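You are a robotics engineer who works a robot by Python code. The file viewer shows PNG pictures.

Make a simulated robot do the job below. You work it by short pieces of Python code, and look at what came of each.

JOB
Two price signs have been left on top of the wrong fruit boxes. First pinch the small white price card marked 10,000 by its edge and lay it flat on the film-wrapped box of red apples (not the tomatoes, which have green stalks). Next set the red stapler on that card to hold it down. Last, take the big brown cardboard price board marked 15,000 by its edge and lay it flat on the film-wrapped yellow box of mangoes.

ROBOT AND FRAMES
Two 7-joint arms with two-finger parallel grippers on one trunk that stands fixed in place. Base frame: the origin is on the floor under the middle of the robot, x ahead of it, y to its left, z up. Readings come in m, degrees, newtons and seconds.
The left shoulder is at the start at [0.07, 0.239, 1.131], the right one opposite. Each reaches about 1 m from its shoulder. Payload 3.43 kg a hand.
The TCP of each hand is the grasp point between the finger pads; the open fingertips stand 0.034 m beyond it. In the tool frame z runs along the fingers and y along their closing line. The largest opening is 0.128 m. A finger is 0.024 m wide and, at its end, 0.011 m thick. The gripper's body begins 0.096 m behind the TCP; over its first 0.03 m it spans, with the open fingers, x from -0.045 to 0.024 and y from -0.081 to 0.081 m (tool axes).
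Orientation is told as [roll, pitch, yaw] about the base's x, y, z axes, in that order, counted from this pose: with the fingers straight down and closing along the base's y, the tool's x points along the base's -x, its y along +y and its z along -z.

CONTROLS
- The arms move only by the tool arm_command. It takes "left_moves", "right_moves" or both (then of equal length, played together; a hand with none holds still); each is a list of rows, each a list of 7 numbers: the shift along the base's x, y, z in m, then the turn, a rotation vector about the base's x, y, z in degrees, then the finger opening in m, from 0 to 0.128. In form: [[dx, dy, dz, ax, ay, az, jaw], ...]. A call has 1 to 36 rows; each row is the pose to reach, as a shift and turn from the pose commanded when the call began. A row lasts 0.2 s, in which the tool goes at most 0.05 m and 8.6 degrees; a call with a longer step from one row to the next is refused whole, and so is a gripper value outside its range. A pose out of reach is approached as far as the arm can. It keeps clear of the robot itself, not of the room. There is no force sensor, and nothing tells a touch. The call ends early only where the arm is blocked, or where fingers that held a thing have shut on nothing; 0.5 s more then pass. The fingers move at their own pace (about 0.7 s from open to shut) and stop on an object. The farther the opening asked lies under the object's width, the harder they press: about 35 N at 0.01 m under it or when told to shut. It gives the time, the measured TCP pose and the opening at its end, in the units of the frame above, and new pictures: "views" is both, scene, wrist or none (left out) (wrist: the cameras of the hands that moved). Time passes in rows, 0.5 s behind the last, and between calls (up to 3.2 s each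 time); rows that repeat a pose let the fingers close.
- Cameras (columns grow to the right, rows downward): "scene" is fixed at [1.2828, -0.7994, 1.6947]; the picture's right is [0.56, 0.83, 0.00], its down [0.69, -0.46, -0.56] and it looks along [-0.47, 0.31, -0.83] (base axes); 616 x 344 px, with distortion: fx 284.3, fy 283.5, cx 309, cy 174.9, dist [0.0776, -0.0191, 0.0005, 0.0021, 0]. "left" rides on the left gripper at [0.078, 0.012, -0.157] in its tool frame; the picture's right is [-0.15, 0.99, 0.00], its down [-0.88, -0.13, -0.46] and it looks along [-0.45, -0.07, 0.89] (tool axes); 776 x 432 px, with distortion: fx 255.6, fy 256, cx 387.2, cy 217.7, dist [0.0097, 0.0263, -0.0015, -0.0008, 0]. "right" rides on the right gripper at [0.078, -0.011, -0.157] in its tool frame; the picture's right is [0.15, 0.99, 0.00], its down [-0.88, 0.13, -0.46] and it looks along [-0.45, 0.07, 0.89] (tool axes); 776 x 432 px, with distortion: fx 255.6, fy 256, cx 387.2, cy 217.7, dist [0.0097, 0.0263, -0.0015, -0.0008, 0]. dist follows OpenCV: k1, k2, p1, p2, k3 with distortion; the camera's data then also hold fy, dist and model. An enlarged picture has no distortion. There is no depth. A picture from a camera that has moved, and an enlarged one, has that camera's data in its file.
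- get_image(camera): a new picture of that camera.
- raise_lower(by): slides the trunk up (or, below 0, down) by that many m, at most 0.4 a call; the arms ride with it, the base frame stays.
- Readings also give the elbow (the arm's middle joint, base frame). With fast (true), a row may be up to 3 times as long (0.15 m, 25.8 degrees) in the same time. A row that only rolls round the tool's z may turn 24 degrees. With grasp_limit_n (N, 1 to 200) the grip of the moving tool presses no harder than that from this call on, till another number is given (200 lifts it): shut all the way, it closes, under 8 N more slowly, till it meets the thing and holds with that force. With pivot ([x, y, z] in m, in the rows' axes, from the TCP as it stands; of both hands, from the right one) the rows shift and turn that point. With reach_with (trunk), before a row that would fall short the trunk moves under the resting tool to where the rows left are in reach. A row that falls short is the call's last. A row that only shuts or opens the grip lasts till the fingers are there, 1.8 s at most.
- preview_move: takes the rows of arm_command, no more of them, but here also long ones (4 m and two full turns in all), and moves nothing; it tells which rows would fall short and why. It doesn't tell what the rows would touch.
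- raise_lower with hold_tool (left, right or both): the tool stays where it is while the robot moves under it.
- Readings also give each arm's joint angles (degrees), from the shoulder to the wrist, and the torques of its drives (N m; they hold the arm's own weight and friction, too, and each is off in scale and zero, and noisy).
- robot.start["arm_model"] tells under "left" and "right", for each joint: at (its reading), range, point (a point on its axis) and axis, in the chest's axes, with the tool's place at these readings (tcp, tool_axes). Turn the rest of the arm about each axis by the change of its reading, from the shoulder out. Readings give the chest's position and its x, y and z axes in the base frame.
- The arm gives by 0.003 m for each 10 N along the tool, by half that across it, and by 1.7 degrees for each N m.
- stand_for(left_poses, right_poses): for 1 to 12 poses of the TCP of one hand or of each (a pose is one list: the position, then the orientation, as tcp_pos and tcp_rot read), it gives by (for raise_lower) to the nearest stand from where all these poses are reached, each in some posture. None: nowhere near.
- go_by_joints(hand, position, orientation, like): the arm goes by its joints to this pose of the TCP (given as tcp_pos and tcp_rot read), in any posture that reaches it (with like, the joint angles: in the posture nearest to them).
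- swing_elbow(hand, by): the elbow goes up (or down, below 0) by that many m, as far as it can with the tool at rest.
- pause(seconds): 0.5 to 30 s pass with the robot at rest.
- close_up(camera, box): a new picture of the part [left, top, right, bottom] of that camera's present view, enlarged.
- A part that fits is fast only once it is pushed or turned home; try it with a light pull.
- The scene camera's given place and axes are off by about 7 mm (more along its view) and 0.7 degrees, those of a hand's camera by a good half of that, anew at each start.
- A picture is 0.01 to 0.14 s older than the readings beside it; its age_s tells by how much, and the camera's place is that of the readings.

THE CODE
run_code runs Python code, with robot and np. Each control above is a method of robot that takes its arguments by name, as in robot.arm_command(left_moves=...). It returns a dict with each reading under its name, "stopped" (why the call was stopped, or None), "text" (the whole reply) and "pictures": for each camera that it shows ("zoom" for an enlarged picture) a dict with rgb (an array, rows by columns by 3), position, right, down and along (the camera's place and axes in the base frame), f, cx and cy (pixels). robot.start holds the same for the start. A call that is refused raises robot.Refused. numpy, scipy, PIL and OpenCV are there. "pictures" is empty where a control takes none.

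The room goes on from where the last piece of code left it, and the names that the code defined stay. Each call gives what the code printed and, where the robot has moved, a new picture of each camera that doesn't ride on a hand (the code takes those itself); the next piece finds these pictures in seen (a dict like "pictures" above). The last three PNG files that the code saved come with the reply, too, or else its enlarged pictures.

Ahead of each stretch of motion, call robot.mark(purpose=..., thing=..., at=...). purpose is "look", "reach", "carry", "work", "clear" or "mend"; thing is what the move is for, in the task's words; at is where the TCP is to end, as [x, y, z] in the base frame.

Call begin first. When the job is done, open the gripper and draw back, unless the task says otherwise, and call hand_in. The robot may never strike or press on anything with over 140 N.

Request:
begin()

```text
The code runs in /workdir/runs/start0.
time: 0.0
left_tcp_pos: [0.6099, -0.0785, 1.1168]
left_tcp_rot: [0.1, 0.1, 0.0]
left_opening: 0.1278
left_joint angles: [104.3, 1.8, -75.4, 72.0, -80.7, 108.3, -106.5]
left_joint torques: [28.95, 1.41, 7.21, -1.26, -0.17, 0.15, 0.02]
left_elbow: [0.4857, 0.2196, 1.2462]
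right_tcp_pos: [0.3797, -0.4141, 0.956]
right_tcp_rot: [0.1, 0.1, 0.0]
right_opening: 0.1279
right_joint angles: [47.0, 77.3, -28.5, 136.2, 97.8, -109.5, 55.4]
right_joint torques: [11.74, 11.32, 6.78, 0.36, -0.02, 0.09, -0.06]
right_elbow: [0.1695, -0.6547, 1.0751]
trunk travel left (down, up): [-0.611, 0.329]
chest position: [0.0031, -0.002, 1.1301]
chest axes: [[1.0, -0.0002, -0.0036], [0.0002, 1.0, 0.0021], [0.0036, -0.0021, 1.0]]
at 0 s; pictures: scene
```

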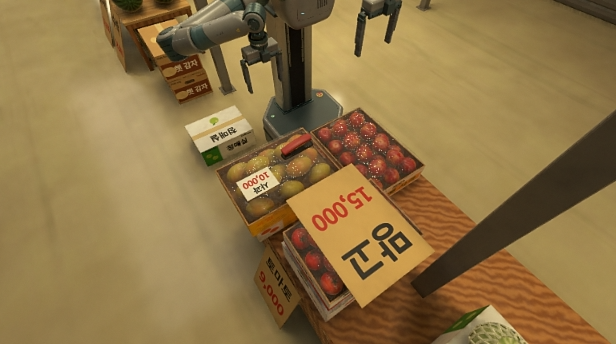

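```python
from PIL import Image
import cv2
print(robot.start.keys())
print(robot.start['arm_model'])
def save(p,n,scale=1):
    im=Image.fromarray(p['rgb'])
    if scale!=1: im=im.resize((int(im.width*scale),int(im.height*scale)),Image.LANCZOS)
    im.save(n)
z=robot.close_up(camera='scene',box=[200,90,450,330])
Z0=z['pictures']['zoom']
print({k:v for k,v in Z0.items() if k!='rgb'},Z0['rgb'].shape)
save(Z0,'z0.png')
L0=robot.get_image(camera='left')['pictures']['left'];R0=robot.get_image(camera='right')['pictures']['right']
save(L0,'l0.png');save(R0,'r0.png')
print({k:v for k,v in L0.items() if k!='rgb'})
```

```text
dict_keys(['stopped', 'text', 'time', 'left_tcp_pos', 'left_tcp_rot', 'left_opening', 'left_joint angles', 'left_joint torques', 'left_elbow', 'right_tcp_pos', 'right_tcp_rot', 'right_opening', 'right_joint angles', 'right_joint torques', 'right_elbow', 'trunk travel left (down, up)', 'chest position', 'chest axes', 'pictures', 'arm_model'])
{'left': {'at': [104.26, 1.76, -75.38, 71.97, -80.67, 108.3, -106.47], 'range': [[-66.0, 170.0], [-23.0, 147.0], [-147.0, 147.0], [2.0, 144.0], [-164.0, 164.0], [-115.0, 115.0], [-172.0, 172.0]], 'point': [[0.0659, 0.1657, 0.0003], [0.0659, 0.2418, 0.0001], [0.1903, 0.2458, 0.0322], [0.4794, 0.2237, 0.1153], [0.5386, 0.1365, 0.1548], [0.5997, -0.0717, 0.2277], [0.6001, -0.0719, 0.1727]], 'axis': [[0.0, -1.0, 0.0021], [-0.2498, 0.002, 0.9683], [-0.9678, -0.0313, -0.2496], [0.2493, -0.2542, -0.9345], [-0.2671, 0.9095, -0.3186], [0.959, 0.2834, 0.0051], [-0.0063, 0.0032, 1.0]], 'slides': [False, False, False, False, False, False, False], 'tcp': [0.6012, -0.0725, -0.0082], 'tool_axes': [[-1.0, 0.0, -0.0063], [0.0001, 1.0, -0.0032], [0.0063, -0.0032, -1.0]]}, 'right': {'at': [47.02, 77.26, -28.53, 136.18, 97.78, -109.45, 55.43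], 'range': [[-66.0, 170.0], [-23.0, 147.0], [-147.0, 147.0], [2.0, 144.0], [-164.0, 164.0], [-115.0, 115.0], [-172.0, 172.0]], 'point': [[0.0659, -0.1609, 0.0009], [0.0659, -0.2371, 0.0011], [0.0867, -0.3625, -0.0179], [0.1659, -0.6516, -0.0515], [0.2491, -0.5874, -0.0111], [0.3711, -0.4095, 0.0653], [0.3714, -0.4097, 0.0103]], 'axis': [[0.0, -1.0, 0.0021], [-0.6792, -0.0015, -0.734], [0.1618, -0.9757, -0.1477], [-0.3046, -0.1917, 0.933], [0.5331, 0.7774, 0.3338], [0.8233, -0.5676, 0.007], [0.0062, -0.0033, -1.0]], 'slides': [False, False, False, False, False, False, False], 'tcp': [0.3726, -0.4103, -0.1707], 'tool_axes': [[-1.0, 0.0001, -0.0062], [0.0002, 1.0, -0.0033], [0.0062, -0.0033, -1.0]]}}
{'position': array([ 1.2828, -0.7994,  1.6947]), 'right': array([0.5592, 0.829 , 0.    ]), 'down': array([ 0.6861, -0.4629, -0.5613]), 'along': array([-0.4653,  0.3139, -0.8276]), 'f': 416.1, 'cx': 285.9, 'cy': 123.7, 'age_s': 0.084} (346, 616, 3)
{'position': array([ 0.533 , -0.0671,  1.2751]), 'right': array([1.472e-01, 9.891e-01, 4.000e-04]), 'down': array([ 0.8809, -0.1313,  0.4548]), 'along': array([ 0.4499, -0.0666, -0.8906]), 'f': 255.6, 'cx': 387.2, 'cy': 217.7, 'fy': 256.0, 'dist': array([ 0.0097,  0.0263, -0.0015, -0.0008,  0.    ]), 'model': 'radial', 'age_s': 0.093}
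at 0 s; pictures: z0.png, l0.png, r0.png
```

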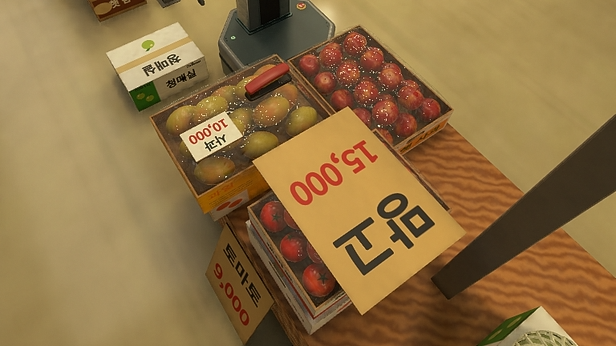

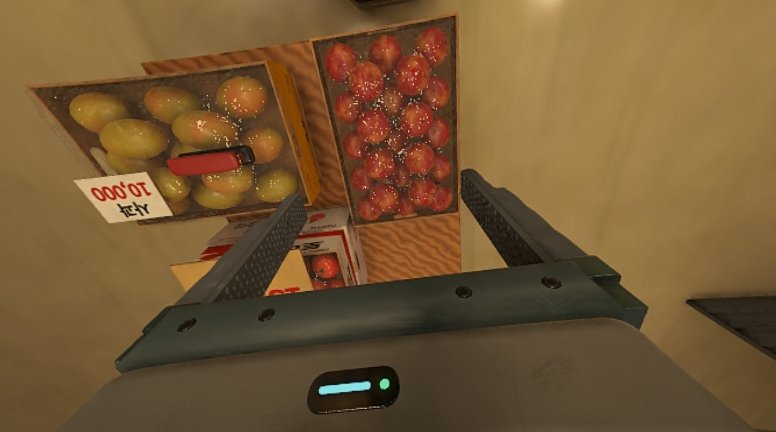

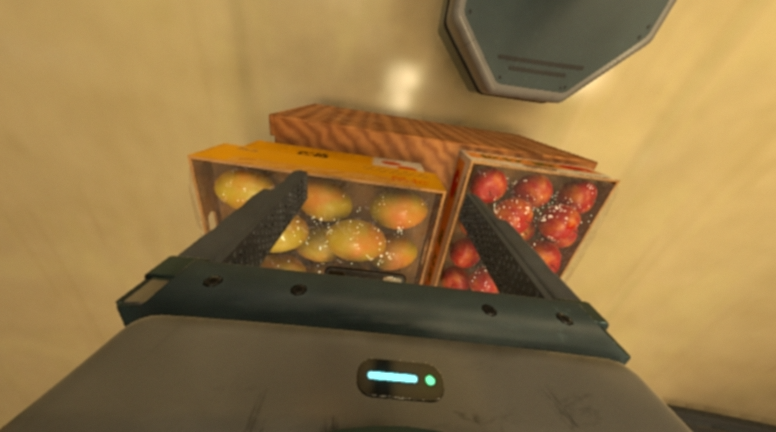

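```python
S0=robot.start['pictures']['scene']
def zoom(cam,box,name):
    p=robot.close_up(camera=cam,box=box)['pictures']['zoom']
    save(p,name,2 if cam=='scene' else 1.5)
    print(name,p['rgb'].shape,p['f'],p['cx'],p['cy'])
    return p
ZA=zoom('scene',[210,140,320,230],'za.png')
ZB=zoom('left',[10,50,340,260],'zb.png')
ZC=zoom('scene',[250,150,450,330],'zc.png')
```

```text
za.png (346, 616, 3) 1094.9 476.1 134.4
zb.png (436, 776, 3) 536.9 795.1 347.3
zc.png (346, 616, 3) 556.8 230.3 48.7
at 0 s; pictures: za.png, zb.png, zc.png
```

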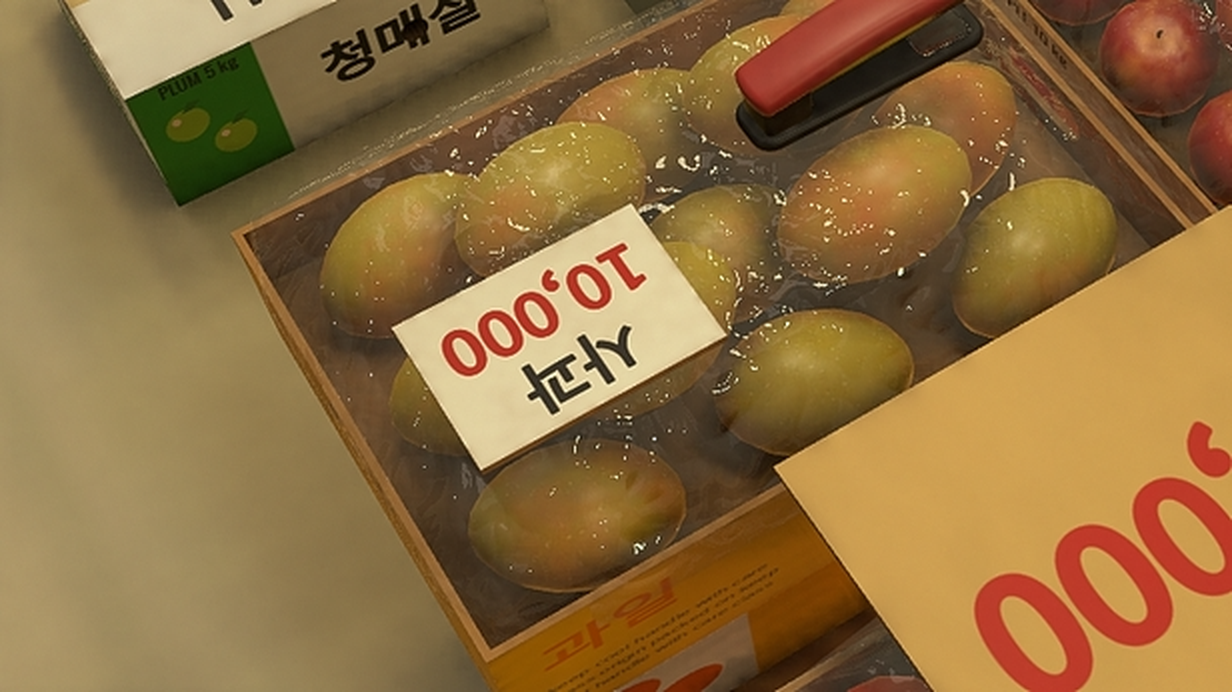

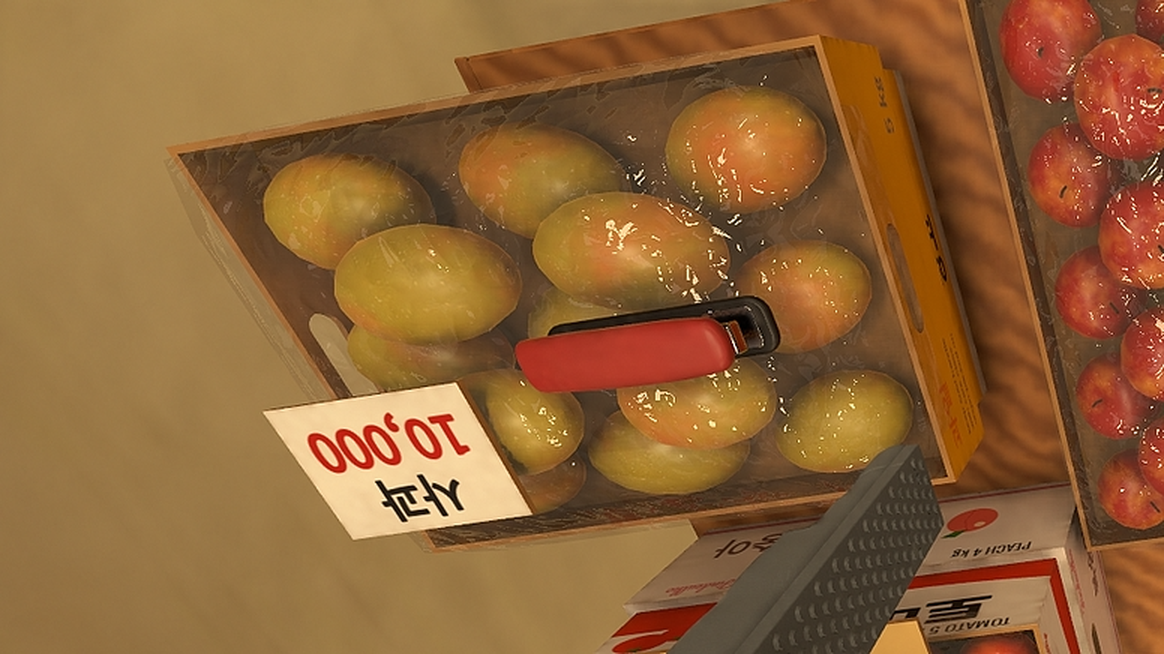

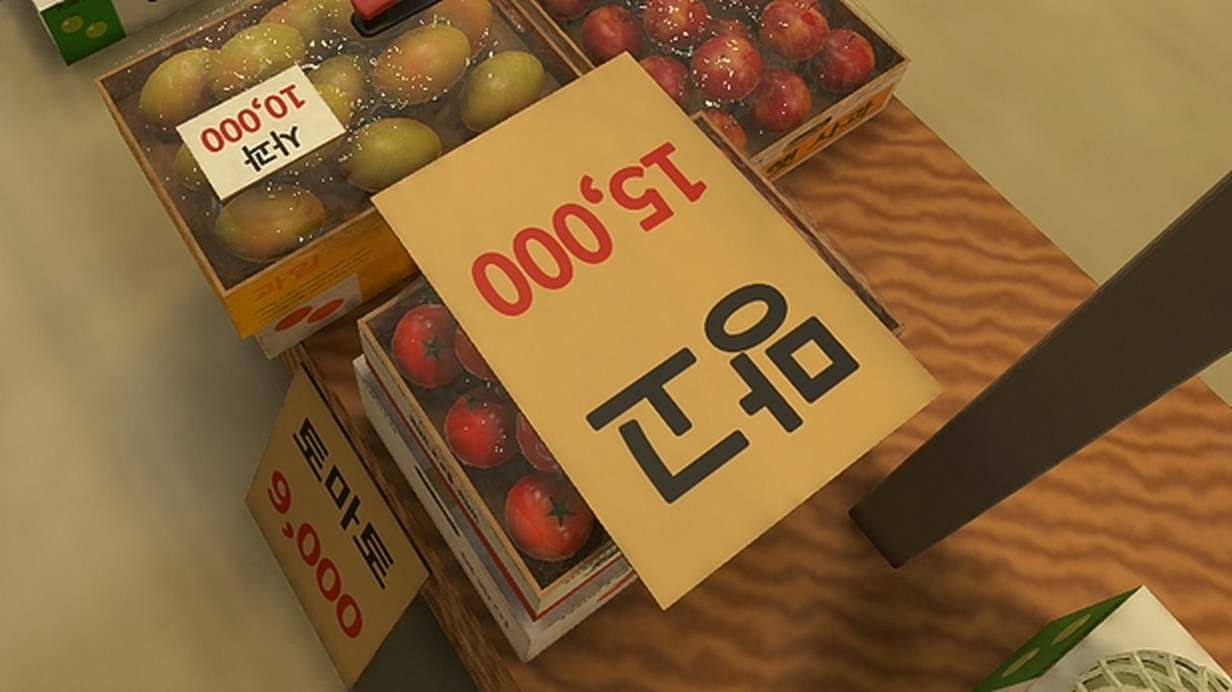

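```python
def ray(p,u,v):
    f=p['f'];fy=p.get('fy',f)
    if 'dist' in p and p['dist'] is not None:
        K=np.array([[f,0,p['cx']],[0,fy,p['cy']],[0,0,1.]])
        x,y=cv2.undistortPoints(np.array([[[u,v]]],float),K,np.array(p['dist'],float))[0,0]
    else:
        x=(u-p['cx'])/f;y=(v-p['cy'])/fy
    d=x*np.array(p['right'])+y*np.array(p['down'])+np.array(p['along'])
    return np.array(p['position'],float),d/np.linalg.norm(d)
def proj(p,X):
    X=np.atleast_2d(np.array(X,float))-p['position']
    c=np.stack([X@p['right'],X@p['down'],X@p['along']],1)
    f=p['f'];fy=p.get('fy',f)
    K=np.array([[f,0,p['cx']],[0,fy,p['cy']],[0,0,1.]])
    dist=np.array(p['dist'],float) if p.get('dist') is not None else np.zeros(5)
    return cv2.projectPoints(c,np.zeros(3),np.zeros(3),K,dist)[0][:,0]
def tri(*obs):
    A=np.zeros((3,3));b=np.zeros(3);rs=[]
    for p,u,v in obs:
        o,d=ray(p,u,v);M=np.eye(3)-np.outer(d,d);A+=M;b+=M@o;rs.append((o,M))
    X=np.linalg.solve(A,b)
    return X,[float(np.linalg.norm(M@(X-o))) for o,M in rs]
def onz(p,u,v,z):
    o,d=ray(p,u,v);return o+d*(z-o[2])/d[2]
np.set_printoptions(precision=4,suppress=True)
def o(p,u,v,s): return (p,(u+.5)/s-.5,(v+.5)/s-.5)
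for n,a,b in [('card -x-y',(392,327),(263,411)),('card -x+y',(633,204),(457,381)),('card +x+y',(726,335),(532,514)),('card +x-y',(481,470),(353,539)),
  ('box -x-y',(233,234),(167,148)),('box +x-y',(488,662),(432,551))]:
    print(n,*tri(o(ZA,*a,2),o(ZB,*b,1.5)))
print({k:v for k,v in S0.items() if k!='rgb'})
```

```text
card -x-y [ 0.6226 -0.7027  0.7614] [0.005639512186571233, 0.00563951218657124]
card -x+y [ 0.6231 -0.564   0.7608] [0.006046634525067215, 0.006046634525067265]
card +x+y [ 0.7214 -0.5656  0.761 ] [0.006040406540440363, 0.006040406540440387]
card +x-y [ 0.7212 -0.7037  0.7607] [0.006154595549170534, 0.006154595549170477]
box -x-y [ 0.4595 -0.7412  0.6827] [0.006104723211528671, 0.006104723211528546]
box +x-y [ 0.7717 -0.7437  0.6805] [0.008111306482510032, 0.008111306482509927]
{'position': array([ 1.2828, -0.7994,  1.6947]), 'right': array([0.5592, 0.829 , 0.    ]), 'down': array([ 0.6861, -0.4629, -0.5613]), 'along': array([-0.4653,  0.3139, -0.8276]), 'f': 284.3, 'cx': 309.0, 'cy': 174.9, 'fy': 283.5, 'dist': array([ 0.0776, -0.0191,  0.0005,  0.0021,  0.    ]), 'model': 'radial', 'age_s': 0.084}
at 0 s; pictures: none, as the robot has not moved
```

```python
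ZD=zoom('scene',[265,120,335,170],'zd.png')
ZE=zoom('right',[170,120,470,300],'ze.png')
ZF=zoom('scene',[300,95,440,205],'zf.png')
```

```text
zd.png (346, 616, 3) 1971.8 370.5 380.6
ze.png (436, 776, 3) 622.1 546.1 236.0
zf.png (346, 616, 3) 896.6 119.3 251.3
at 0 s; pictures: zd.png, ze.png, zf.png
```

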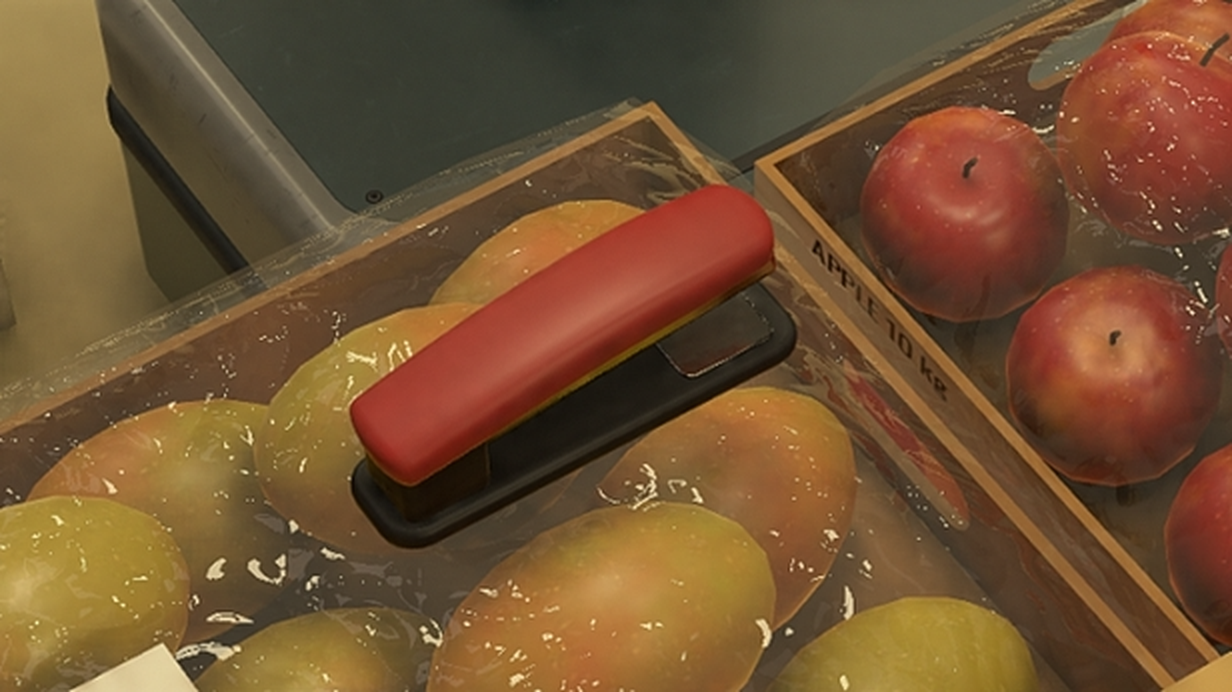

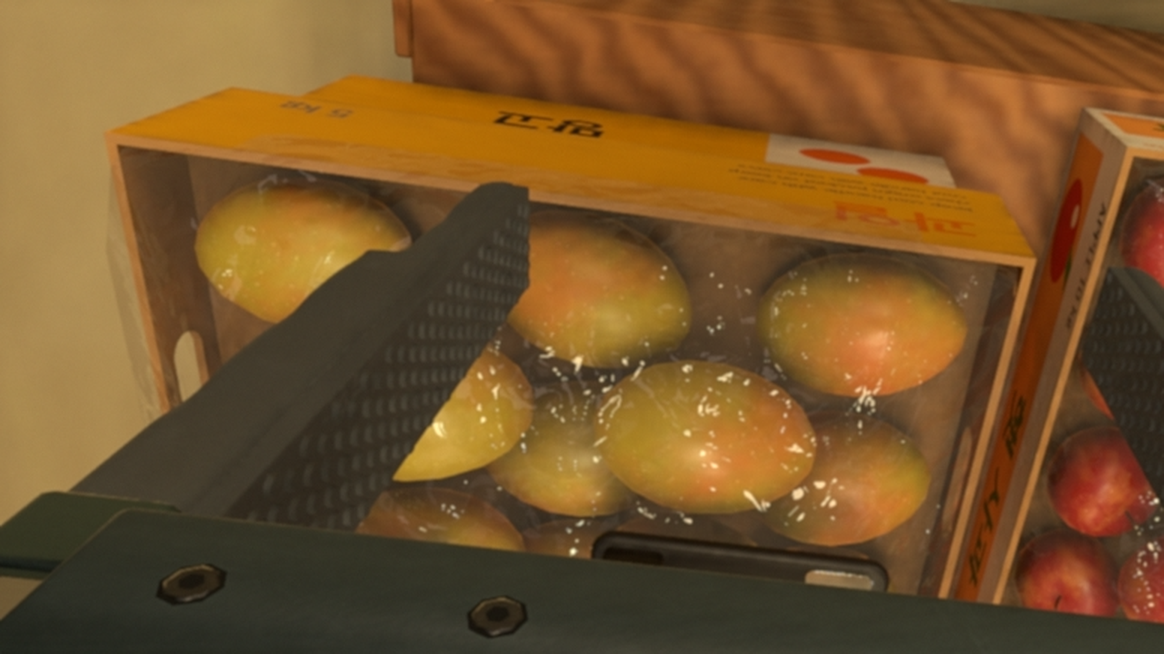

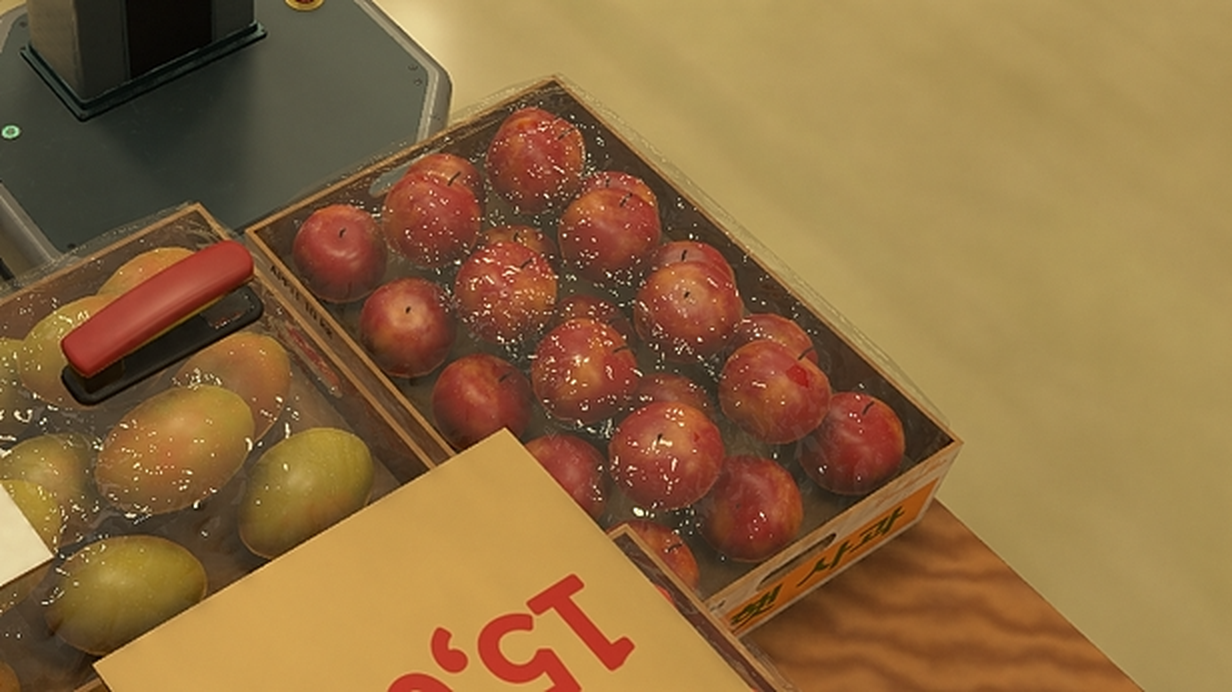

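```python
ZG=zoom('left',[290,0,480,240],'zg.png')
ZH=zoom('left',[150,190,380,320],'zh.png')
ZI=zoom('left',[150,125,270,195],'zi.png')
```

```text
zg.png (436, 776, 3) 474.8 391.7 394.6
zh.png (436, 776, 3) 859.1 787.7 92.7
zi.png (436, 776, 3) 1593.0 1469.1 571.2
at 0 s; pictures: zg.png, zh.png, zi.png
```

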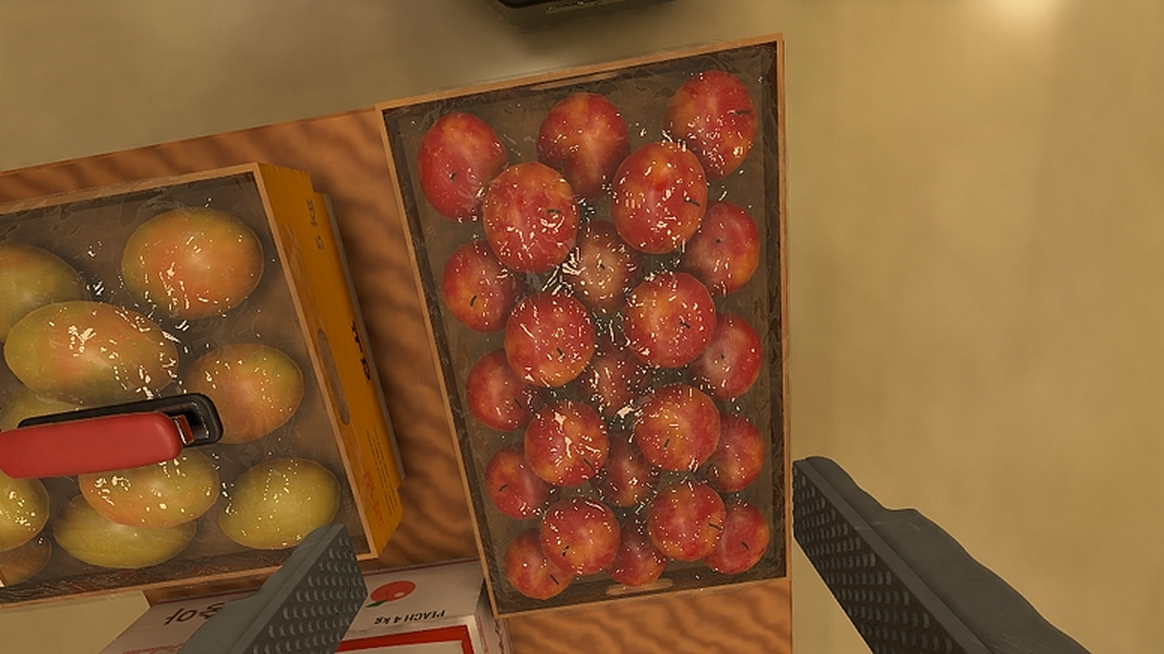

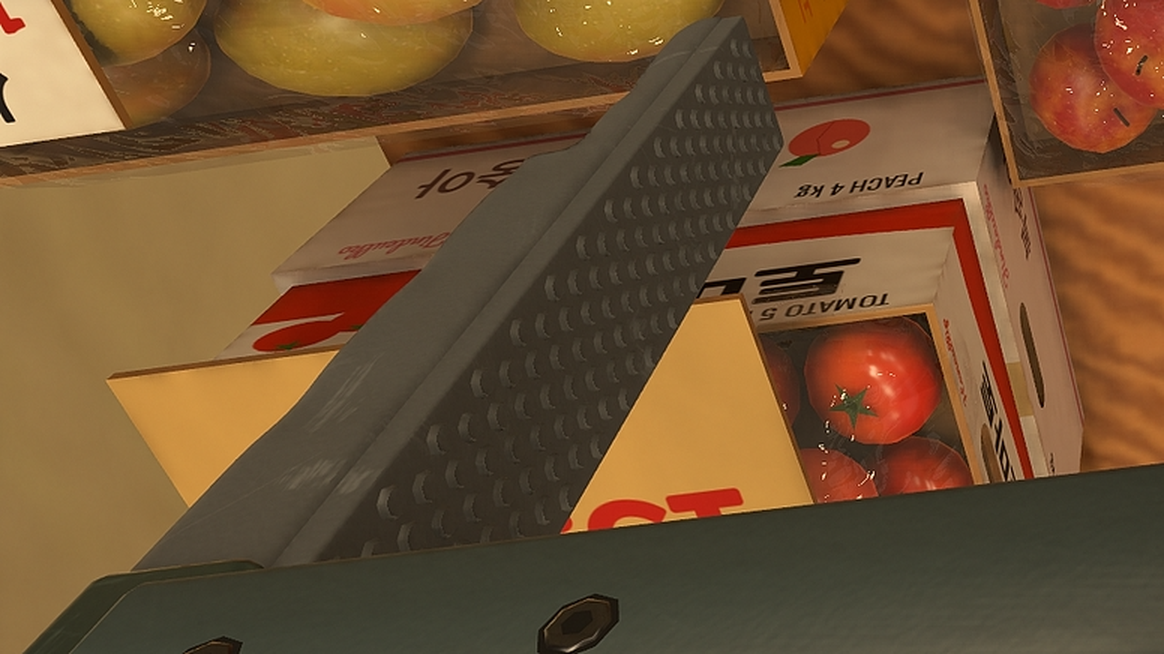

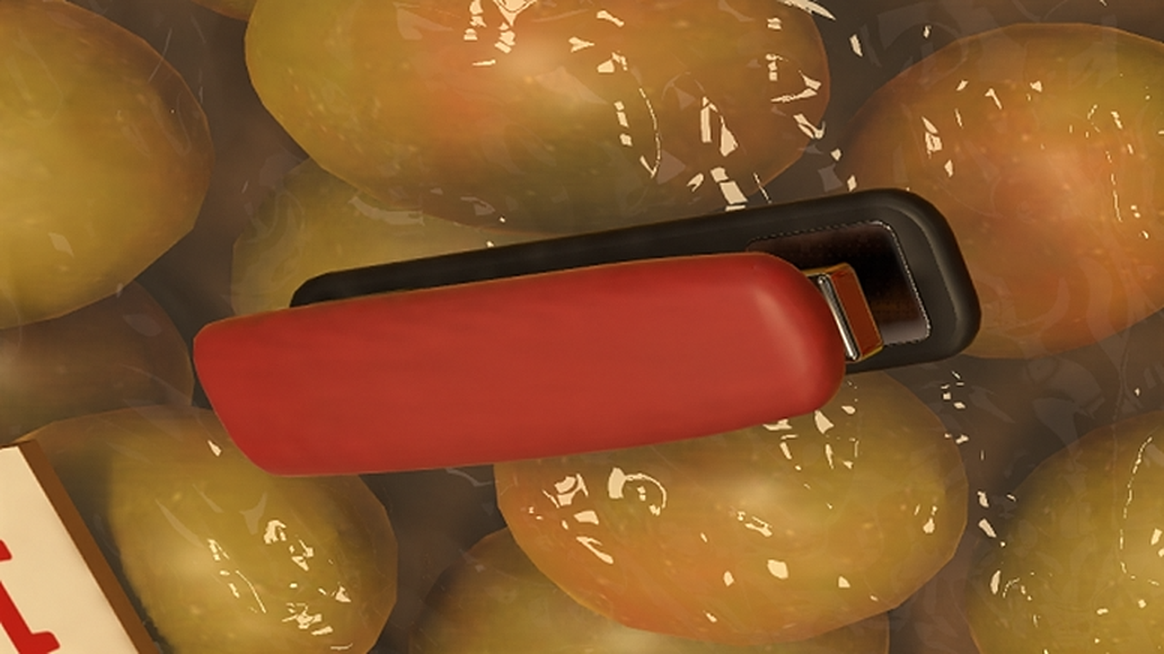

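```python
from scipy.optimize import least_squares
from scipy.spatial.transform import Rotation as Rot
for p in (S0,Z0,ZA,ZC,ZD,ZF): p['cam']='scene'
for p in (L0,ZB,ZG,ZH,ZI): p['cam']='left'
for p in (R0,ZE): p['cam']='right'
OBS={
'card--':[o(ZA,392,327,2),o(ZB,263,411,1.5)],
'card-+':[o(ZA,633,204,2),o(ZB,457,381,1.5),o(ZI,18,446,1.5)],
'card++':[o(ZA,726,335,2),o(ZB,532,514,1.5),o(ZH,125,128,1.5)],
'card+-':[o(ZA,481,470,2),o(ZB,353,539,1.5)],
'm--':[o(ZA,233,234,2),o(ZB,167,148,1.5),o(ZE,107,133,1.5)],
'm-+':[o(ZD,652,101,2),o(ZB,820,36,1.5),o(ZG,258,162,1.5),o(ZE,1035,258,1.5)],
'm+-':[o(ZA,488,662,2),o(ZB,432,551,1.5)],
'a--':[o(ZD,756,161,2),o(ZF,244,229,2),o(ZG,375,105,1.5),o(ZE,1128,149,1.5)],
'a-+':[o(ZF,555,77,2),o(ZG,782,33,1.5),o(R0,618,181,1)],
'a++':[o(ZF,962,441,2),o(ZG,790,581,1.5)],
'b--':[o(ZA,775,466,2),o(ZC,371,197,2),o(ZH,107,379,1.5)],
'b-+':[o(ZF,505,428,2),o(ZC,628,51,2),o(ZH,740,299,1.5)],
't-+':[o(ZF,626,523,2),o(ZH,933,304,1.5)],
}
CORR={c:np.zeros(6) for c in ('scene','left','right')}
def corr(p,c=None):
    c=CORR[p['cam']] if c is None else c
    A=np.stack([p['right'],p['down'],p['along']],1)
    q=dict(p);q['position']=np.array(p['position'])+A@c[:3]
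    B=A@Rot.from_rotvec(c[3:]).as_matrix()
    q['right'],q['down'],q['along']=B.T
    return q
def bundle(OBS,extra=None,verbose=True):
    names=list(OBS);cams=list(CORR)
    x0=np.concatenate([np.zeros(18)]+[tri(*OBS[n])[0] for n in names])
    def res(x):
        r=[]
        C={c:x[6*i:6*i+6] for i,c in enumerate(cams)}
        for c in cams:
            k=1 if c=='scene' else .55
            r+=list(C[c][:3]/(np.array([.004,.004,.007])*k))+list(C[c][3:]/(np.radians(.45)*k))
        P={n:x[18+3*i:21+3*i] for i,n in enumerate(names)}
        for n in names:
            for p,u,v in OBS[n]:
                r+=list((proj(corr(p,C[p['cam']]),P[n])[0]-[u,v])/max(0.8,p['f']/900))
        if extra: r+=list(extra(P))
        return np.array(r)
    s=least_squares(res,x0,x_scale=0.01)
    for i,c in enumerate(cams): CORR[c]=s.x[6*i:6*i+6]
    P={n:s.x[18+3*i:21+3*i] for i,n in enumerate(names)}
    cov=np.linalg.inv(s.jac.T@s.jac);sd=np.sqrt(np.diag(cov))
    if verbose:
        print('cost',s.cost,'n',len(s.fun),'max',np.abs(s.fun).max())
        for c in cams: print(c,CORR[c][:3],np.degrees(CORR[c][3:]))
        for i,n in enumerate(names): print(n,P[n],sd[18+3*i:21+3*i])
    return P
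def ex(P):
    return [(P['m--'][2]-P['m-+'][2])/.001,(P['m--'][2]-P['m+-'][2])/.001,(P['a--'][2]-P['a-+'][2])/.001,(P['a--'][2]-P['a++'][2])/.001,(P['b--'][2]-P['b-+'][2])/.001]
P=bundle(OBS,ex)
```

```text
cost 10.51243121515746 n 95 max 1.8830910945883612
scene [-0.0018  0.0019  0.004 ] [-0.1616 -0.3478  0.1263]
left [ 0.0014 -0.0012  0.0018] [-0.0017  0.4661  0.0054]
right [-0.001   0.0012 -0.004 ] [-0.1035  0.0033  0.2471]
card-- [ 0.6223 -0.708   0.751 ] [0.0025 0.0031 0.0035]
card-+ [ 0.6226 -0.5689  0.7508] [0.0023 0.0026 0.0034]
card++ [ 0.7216 -0.5695  0.7508] [0.0025 0.0026 0.0034]
card+- [ 0.7214 -0.7084  0.7508] [0.0027 0.0031 0.0035]
m-- [ 0.4571 -0.7482  0.6702] [0.0026 0.0034 0.0038]
m-+ [ 0.457  -0.2917  0.6696] [0.0023 0.002  0.0038]
m+- [ 0.7718 -0.7486  0.6701] [0.0029 0.0033 0.0038]
a-- [ 0.4179 -0.2216  0.5619] [0.0026 0.0022 0.0046]
a-+ [0.4184 0.1137 0.5614] [0.0028 0.0033 0.0047]
a++ [0.9126 0.1129 0.562 ] [0.0037 0.0035 0.0046]
b-- [ 0.8232 -0.5984  0.7966] [0.0027 0.0027 0.0031]
b-+ [ 0.824  -0.3014  0.7965] [0.0027 0.0021 0.0031]
t-+ [ 0.8884 -0.2423  0.72  ] [0.0031 0.0022 0.0035]
at 0 s; pictures: none, as the robot has not moved
```

```python
def zoom(cam,box,name,enh=False):
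    p=robot.close_up(camera=cam,box=box)['pictures']['zoom'];p['cam']=cam
    q=dict(p)
    if enh:
        lab=cv2.cvtColor(p['rgb'],cv2.COLOR_RGB2LAB);lab[...,0]=cv2.createCLAHE(3.0,(4,4)).apply(lab[...,0]);q['rgb']=cv2.cvtColor(lab,cv2.COLOR_LAB2RGB)
    save(q,name,2 if cam=='scene' else 1.5)
    return p
ZJ=zoom('left',[10,70,180,235],'zj.png',True)
ZK=zoom('scene',[208,120,312,178],'zk.png',True)
ZL=zoom('scene',[345,100,435,175],'zl.png',True)
```

```text
at 0 s; pictures: zj.png, zk.png, zl.png
```

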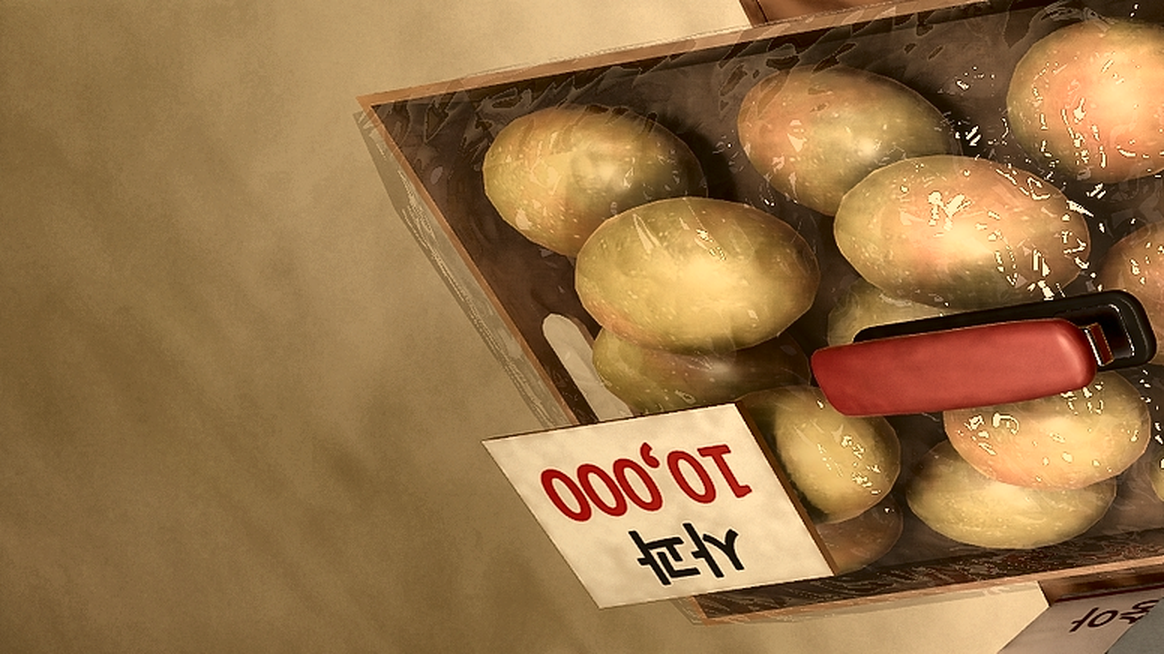

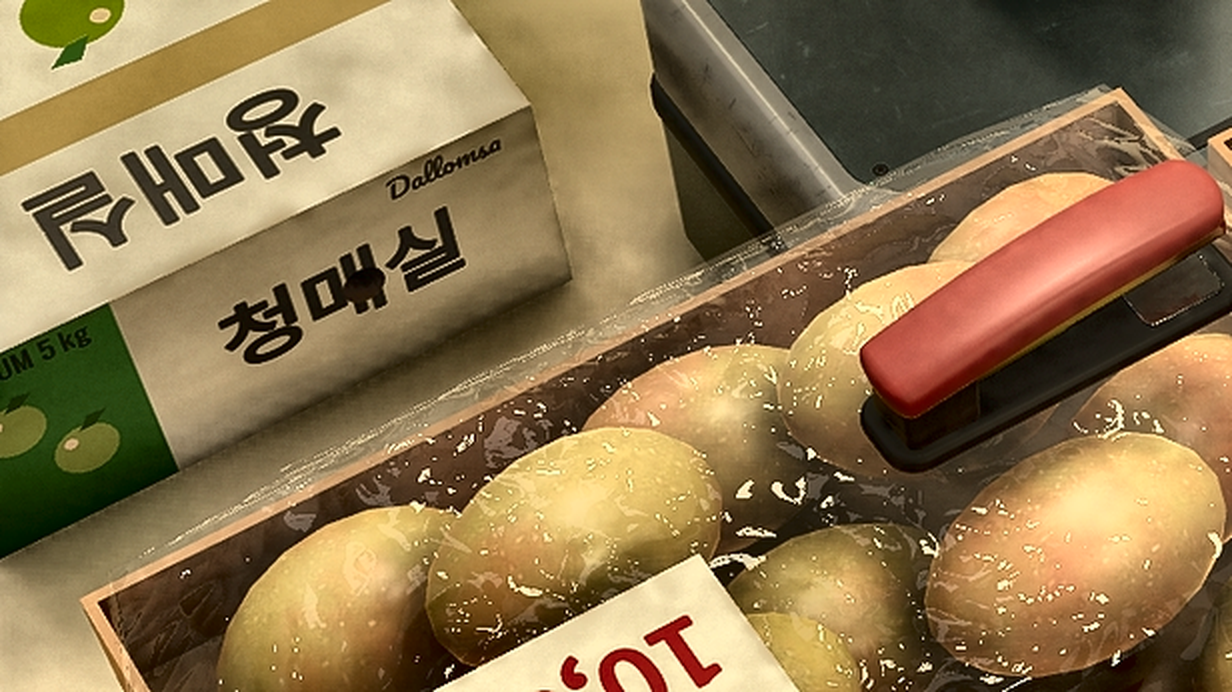

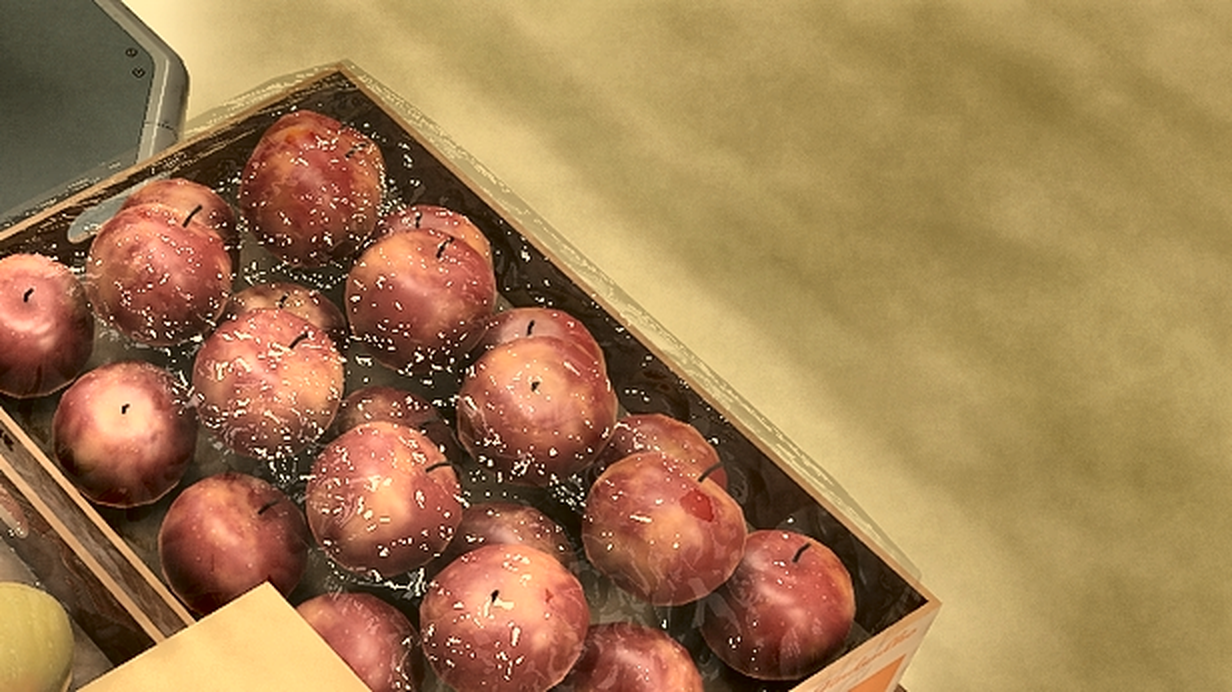

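```python
def oz(p,u,v,s,z):
    p,u,v=o(corr(p),u,v,s);return onz(p,u,v,z)
print('-y side from left cam')
for uv in [(355,115),(400,215),(450,292),(505,375),(538,428),(665,597),(690,622)]:
    print(uv,[oz(ZJ,*uv,1.5,z) for z in (0.67,0.70,0.72,0.746)])
print('-y side from right cam')
for uv in [(105,170),(108,250),(128,335),(150,400)]:
    print(uv,[oz(ZE,*uv,1.5,z) for z in (0.67,0.70,0.72,0.746)])
print('-x side from scene')
for uv in [(130,570),(290,465),(520,345),(640,290),(800,207),(950,137),(1105,85)]:
    print(uv,[oz(ZK,*uv,2,z) for z in (0.67,0.70,0.72,0.746)])
print('board',[oz(ZC,*uv,2,0.7966) for uv in [(371,197),(628,51),(943,390),(664,609)]])
print('tomato',[oz(ZC,*uv,2,0.72) for uv in [(360,322),(699,112),(904,328),(541,597)]])
print('stapler base',[oz(ZD,*uv,2,0.752) for uv in [(350,475),(400,548),(797,345),(765,280)]],[oz(ZI,*uv,1.5,0.752) for uv in [(292,285),(915,185),(985,345)]])
print('pole foot',[oz(ZC,*uv,2,z) for uv in [(850,514),(897,568)] for z in (0.42,0.45)])
```

```text
-y side from left cam
(355, 115) [array([ 0.4642, -0.7556,  0.67  ]), array([ 0.4676, -0.7212,  0.7   ]), array([ 0.4699, -0.6984,  0.72  ]), array([ 0.4728, -0.6686,  0.746 ])]
(400, 215) [array([ 0.5126, -0.767 ,  0.67  ]), array([ 0.5136, -0.7321,  0.7   ]), array([ 0.5143, -0.7088,  0.72  ]), array([ 0.5152, -0.6786,  0.746 ])]
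(450, 292) [array([ 0.554, -0.768,  0.67 ]), array([ 0.5529, -0.7331,  0.7   ]), array([ 0.5522, -0.7098,  0.72  ]), array([ 0.5513, -0.6795,  0.746 ])]
(505, 375) [array([ 0.6018, -0.7685,  0.67  ]), array([ 0.5984, -0.7336,  0.7   ]), array([ 0.5961, -0.7103,  0.72  ]), array([ 0.5931, -0.68  ,  0.746 ])]
(538, 428) [array([ 0.6341, -0.7702,  0.67  ]), array([ 0.629 , -0.7351,  0.7   ]), array([ 0.6257, -0.7117,  0.72  ]), array([ 0.6213, -0.6814,  0.746 ])]
(665, 597) [array([ 0.7501, -0.7621,  0.67  ]), array([ 0.7393, -0.7274,  0.7   ]), array([ 0.7321, -0.7043,  0.72  ]), array([ 0.7228, -0.6743,  0.746 ])]
(690, 622) [array([ 0.7696, -0.7568,  0.67  ]), array([ 0.7578, -0.7224,  0.7   ]), array([ 0.75  , -0.6995,  0.72  ]), array([ 0.7398, -0.6697,  0.746 ])]
-y side from right cam
(105, 170) [array([ 0.4764, -0.753 ,  0.67  ]), array([ 0.4646, -0.7312,  0.7   ]), array([ 0.4567, -0.7166,  0.72  ]), array([ 0.4464, -0.6976,  0.746 ])]
(108, 250) [array([ 0.5193, -0.7599,  0.67  ]), array([ 0.5046, -0.7376,  0.7   ]), array([ 0.4948, -0.7227,  0.72  ]), array([ 0.4821, -0.7033,  0.746 ])]
(128, 335) [array([ 0.5678, -0.7591,  0.67  ]), array([ 0.5498, -0.7368,  0.7   ]), array([ 0.5378, -0.7219,  0.72  ]), array([ 0.5223, -0.7026,  0.746 ])]
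(150, 400) [array([ 0.6074, -0.7547,  0.67  ]), array([ 0.5868, -0.7327,  0.7   ]), array([ 0.5731, -0.7181,  0.72  ]), array([ 0.5552, -0.699 ,  0.746 ])]
-x side from scene
(130, 570) [array([ 0.4536, -0.7275,  0.67  ]), array([ 0.4779, -0.7296,  0.7   ]), array([ 0.4942, -0.7311,  0.72  ]), array([ 0.5152, -0.7329,  0.746 ])]
(290, 465) [array([ 0.4424, -0.6572,  0.67  ]), array([ 0.4671, -0.6614,  0.7   ]), array([ 0.4835, -0.6642,  0.72  ]), array([ 0.5049, -0.6679,  0.746 ])]
(520, 345) [array([ 0.4393, -0.558 ,  0.67  ]), array([ 0.4641, -0.5652,  0.7   ]), array([ 0.4806, -0.5699,  0.72  ]), array([ 0.502 , -0.5761,  0.746 ])]
(640, 290) [array([ 0.4411, -0.5061,  0.67  ]), array([ 0.4658, -0.5148,  0.7   ]), array([ 0.4822, -0.5206,  0.72  ]), array([ 0.5036, -0.5281,  0.746 ])]
(800, 207) [array([ 0.439 , -0.4325,  0.67  ]), array([ 0.4638, -0.4433,  0.7   ]), array([ 0.4803, -0.4506,  0.72  ]), array([ 0.5018, -0.4599,  0.746 ])]
(950, 137) [array([ 0.4407, -0.3633,  0.67  ]), array([ 0.4654, -0.3762,  0.7   ]), array([ 0.4819, -0.3847,  0.72  ]), array([ 0.5033, -0.3959,  0.746 ])]
(1105, 85) [array([ 0.452 , -0.2958,  0.67  ]), array([ 0.4764, -0.3106,  0.7   ]), array([ 0.4927, -0.3205,  0.72  ]), array([ 0.5138, -0.3334,  0.746 ])]
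board [array([ 0.8226, -0.5981,  0.7966]), array([ 0.8247, -0.3002,  0.7966]), array([ 1.2399, -0.3032,  0.7966]), array([ 1.24  , -0.599 ,  0.7966])]
tomato [array([ 0.8902, -0.6577,  0.72  ]), array([ 0.8887, -0.2457,  0.72  ]), array([ 1.1757, -0.2459,  0.72  ]), array([ 1.1742, -0.6582,  0.72  ])]
stapler base [array([ 0.6   , -0.4921,  0.752 ]), array([ 0.6322, -0.4939,  0.752 ]), array([ 0.6339, -0.3517,  0.752 ]), array([ 0.6064, -0.3451,  0.752 ])] [array([ 0.5979, -0.4899,  0.752 ]), array([ 0.5971, -0.3486,  0.752 ]), array([ 0.6323, -0.3468,  0.752 ])]
pole foot [array([ 1.2623, -0.2835,  0.42  ]), array([ 1.2628, -0.2957,  0.45  ]), array([ 1.3304, -0.2819,  0.42  ]), array([ 1.3292, -0.2942,  0.45  ])]
at 0 s; pictures: none, as the robot has not moved
```

```python
ZM=zoom('scene',[215,0,315,100],'zm.png')
ZN=zoom('scene',[335,0,425,62],'zn.png')
ZO=zoom('scene',[140,0,360,150],'zo.png')
```

```text
at 0 s; pictures: zm.png, zn.png, zo.png
```

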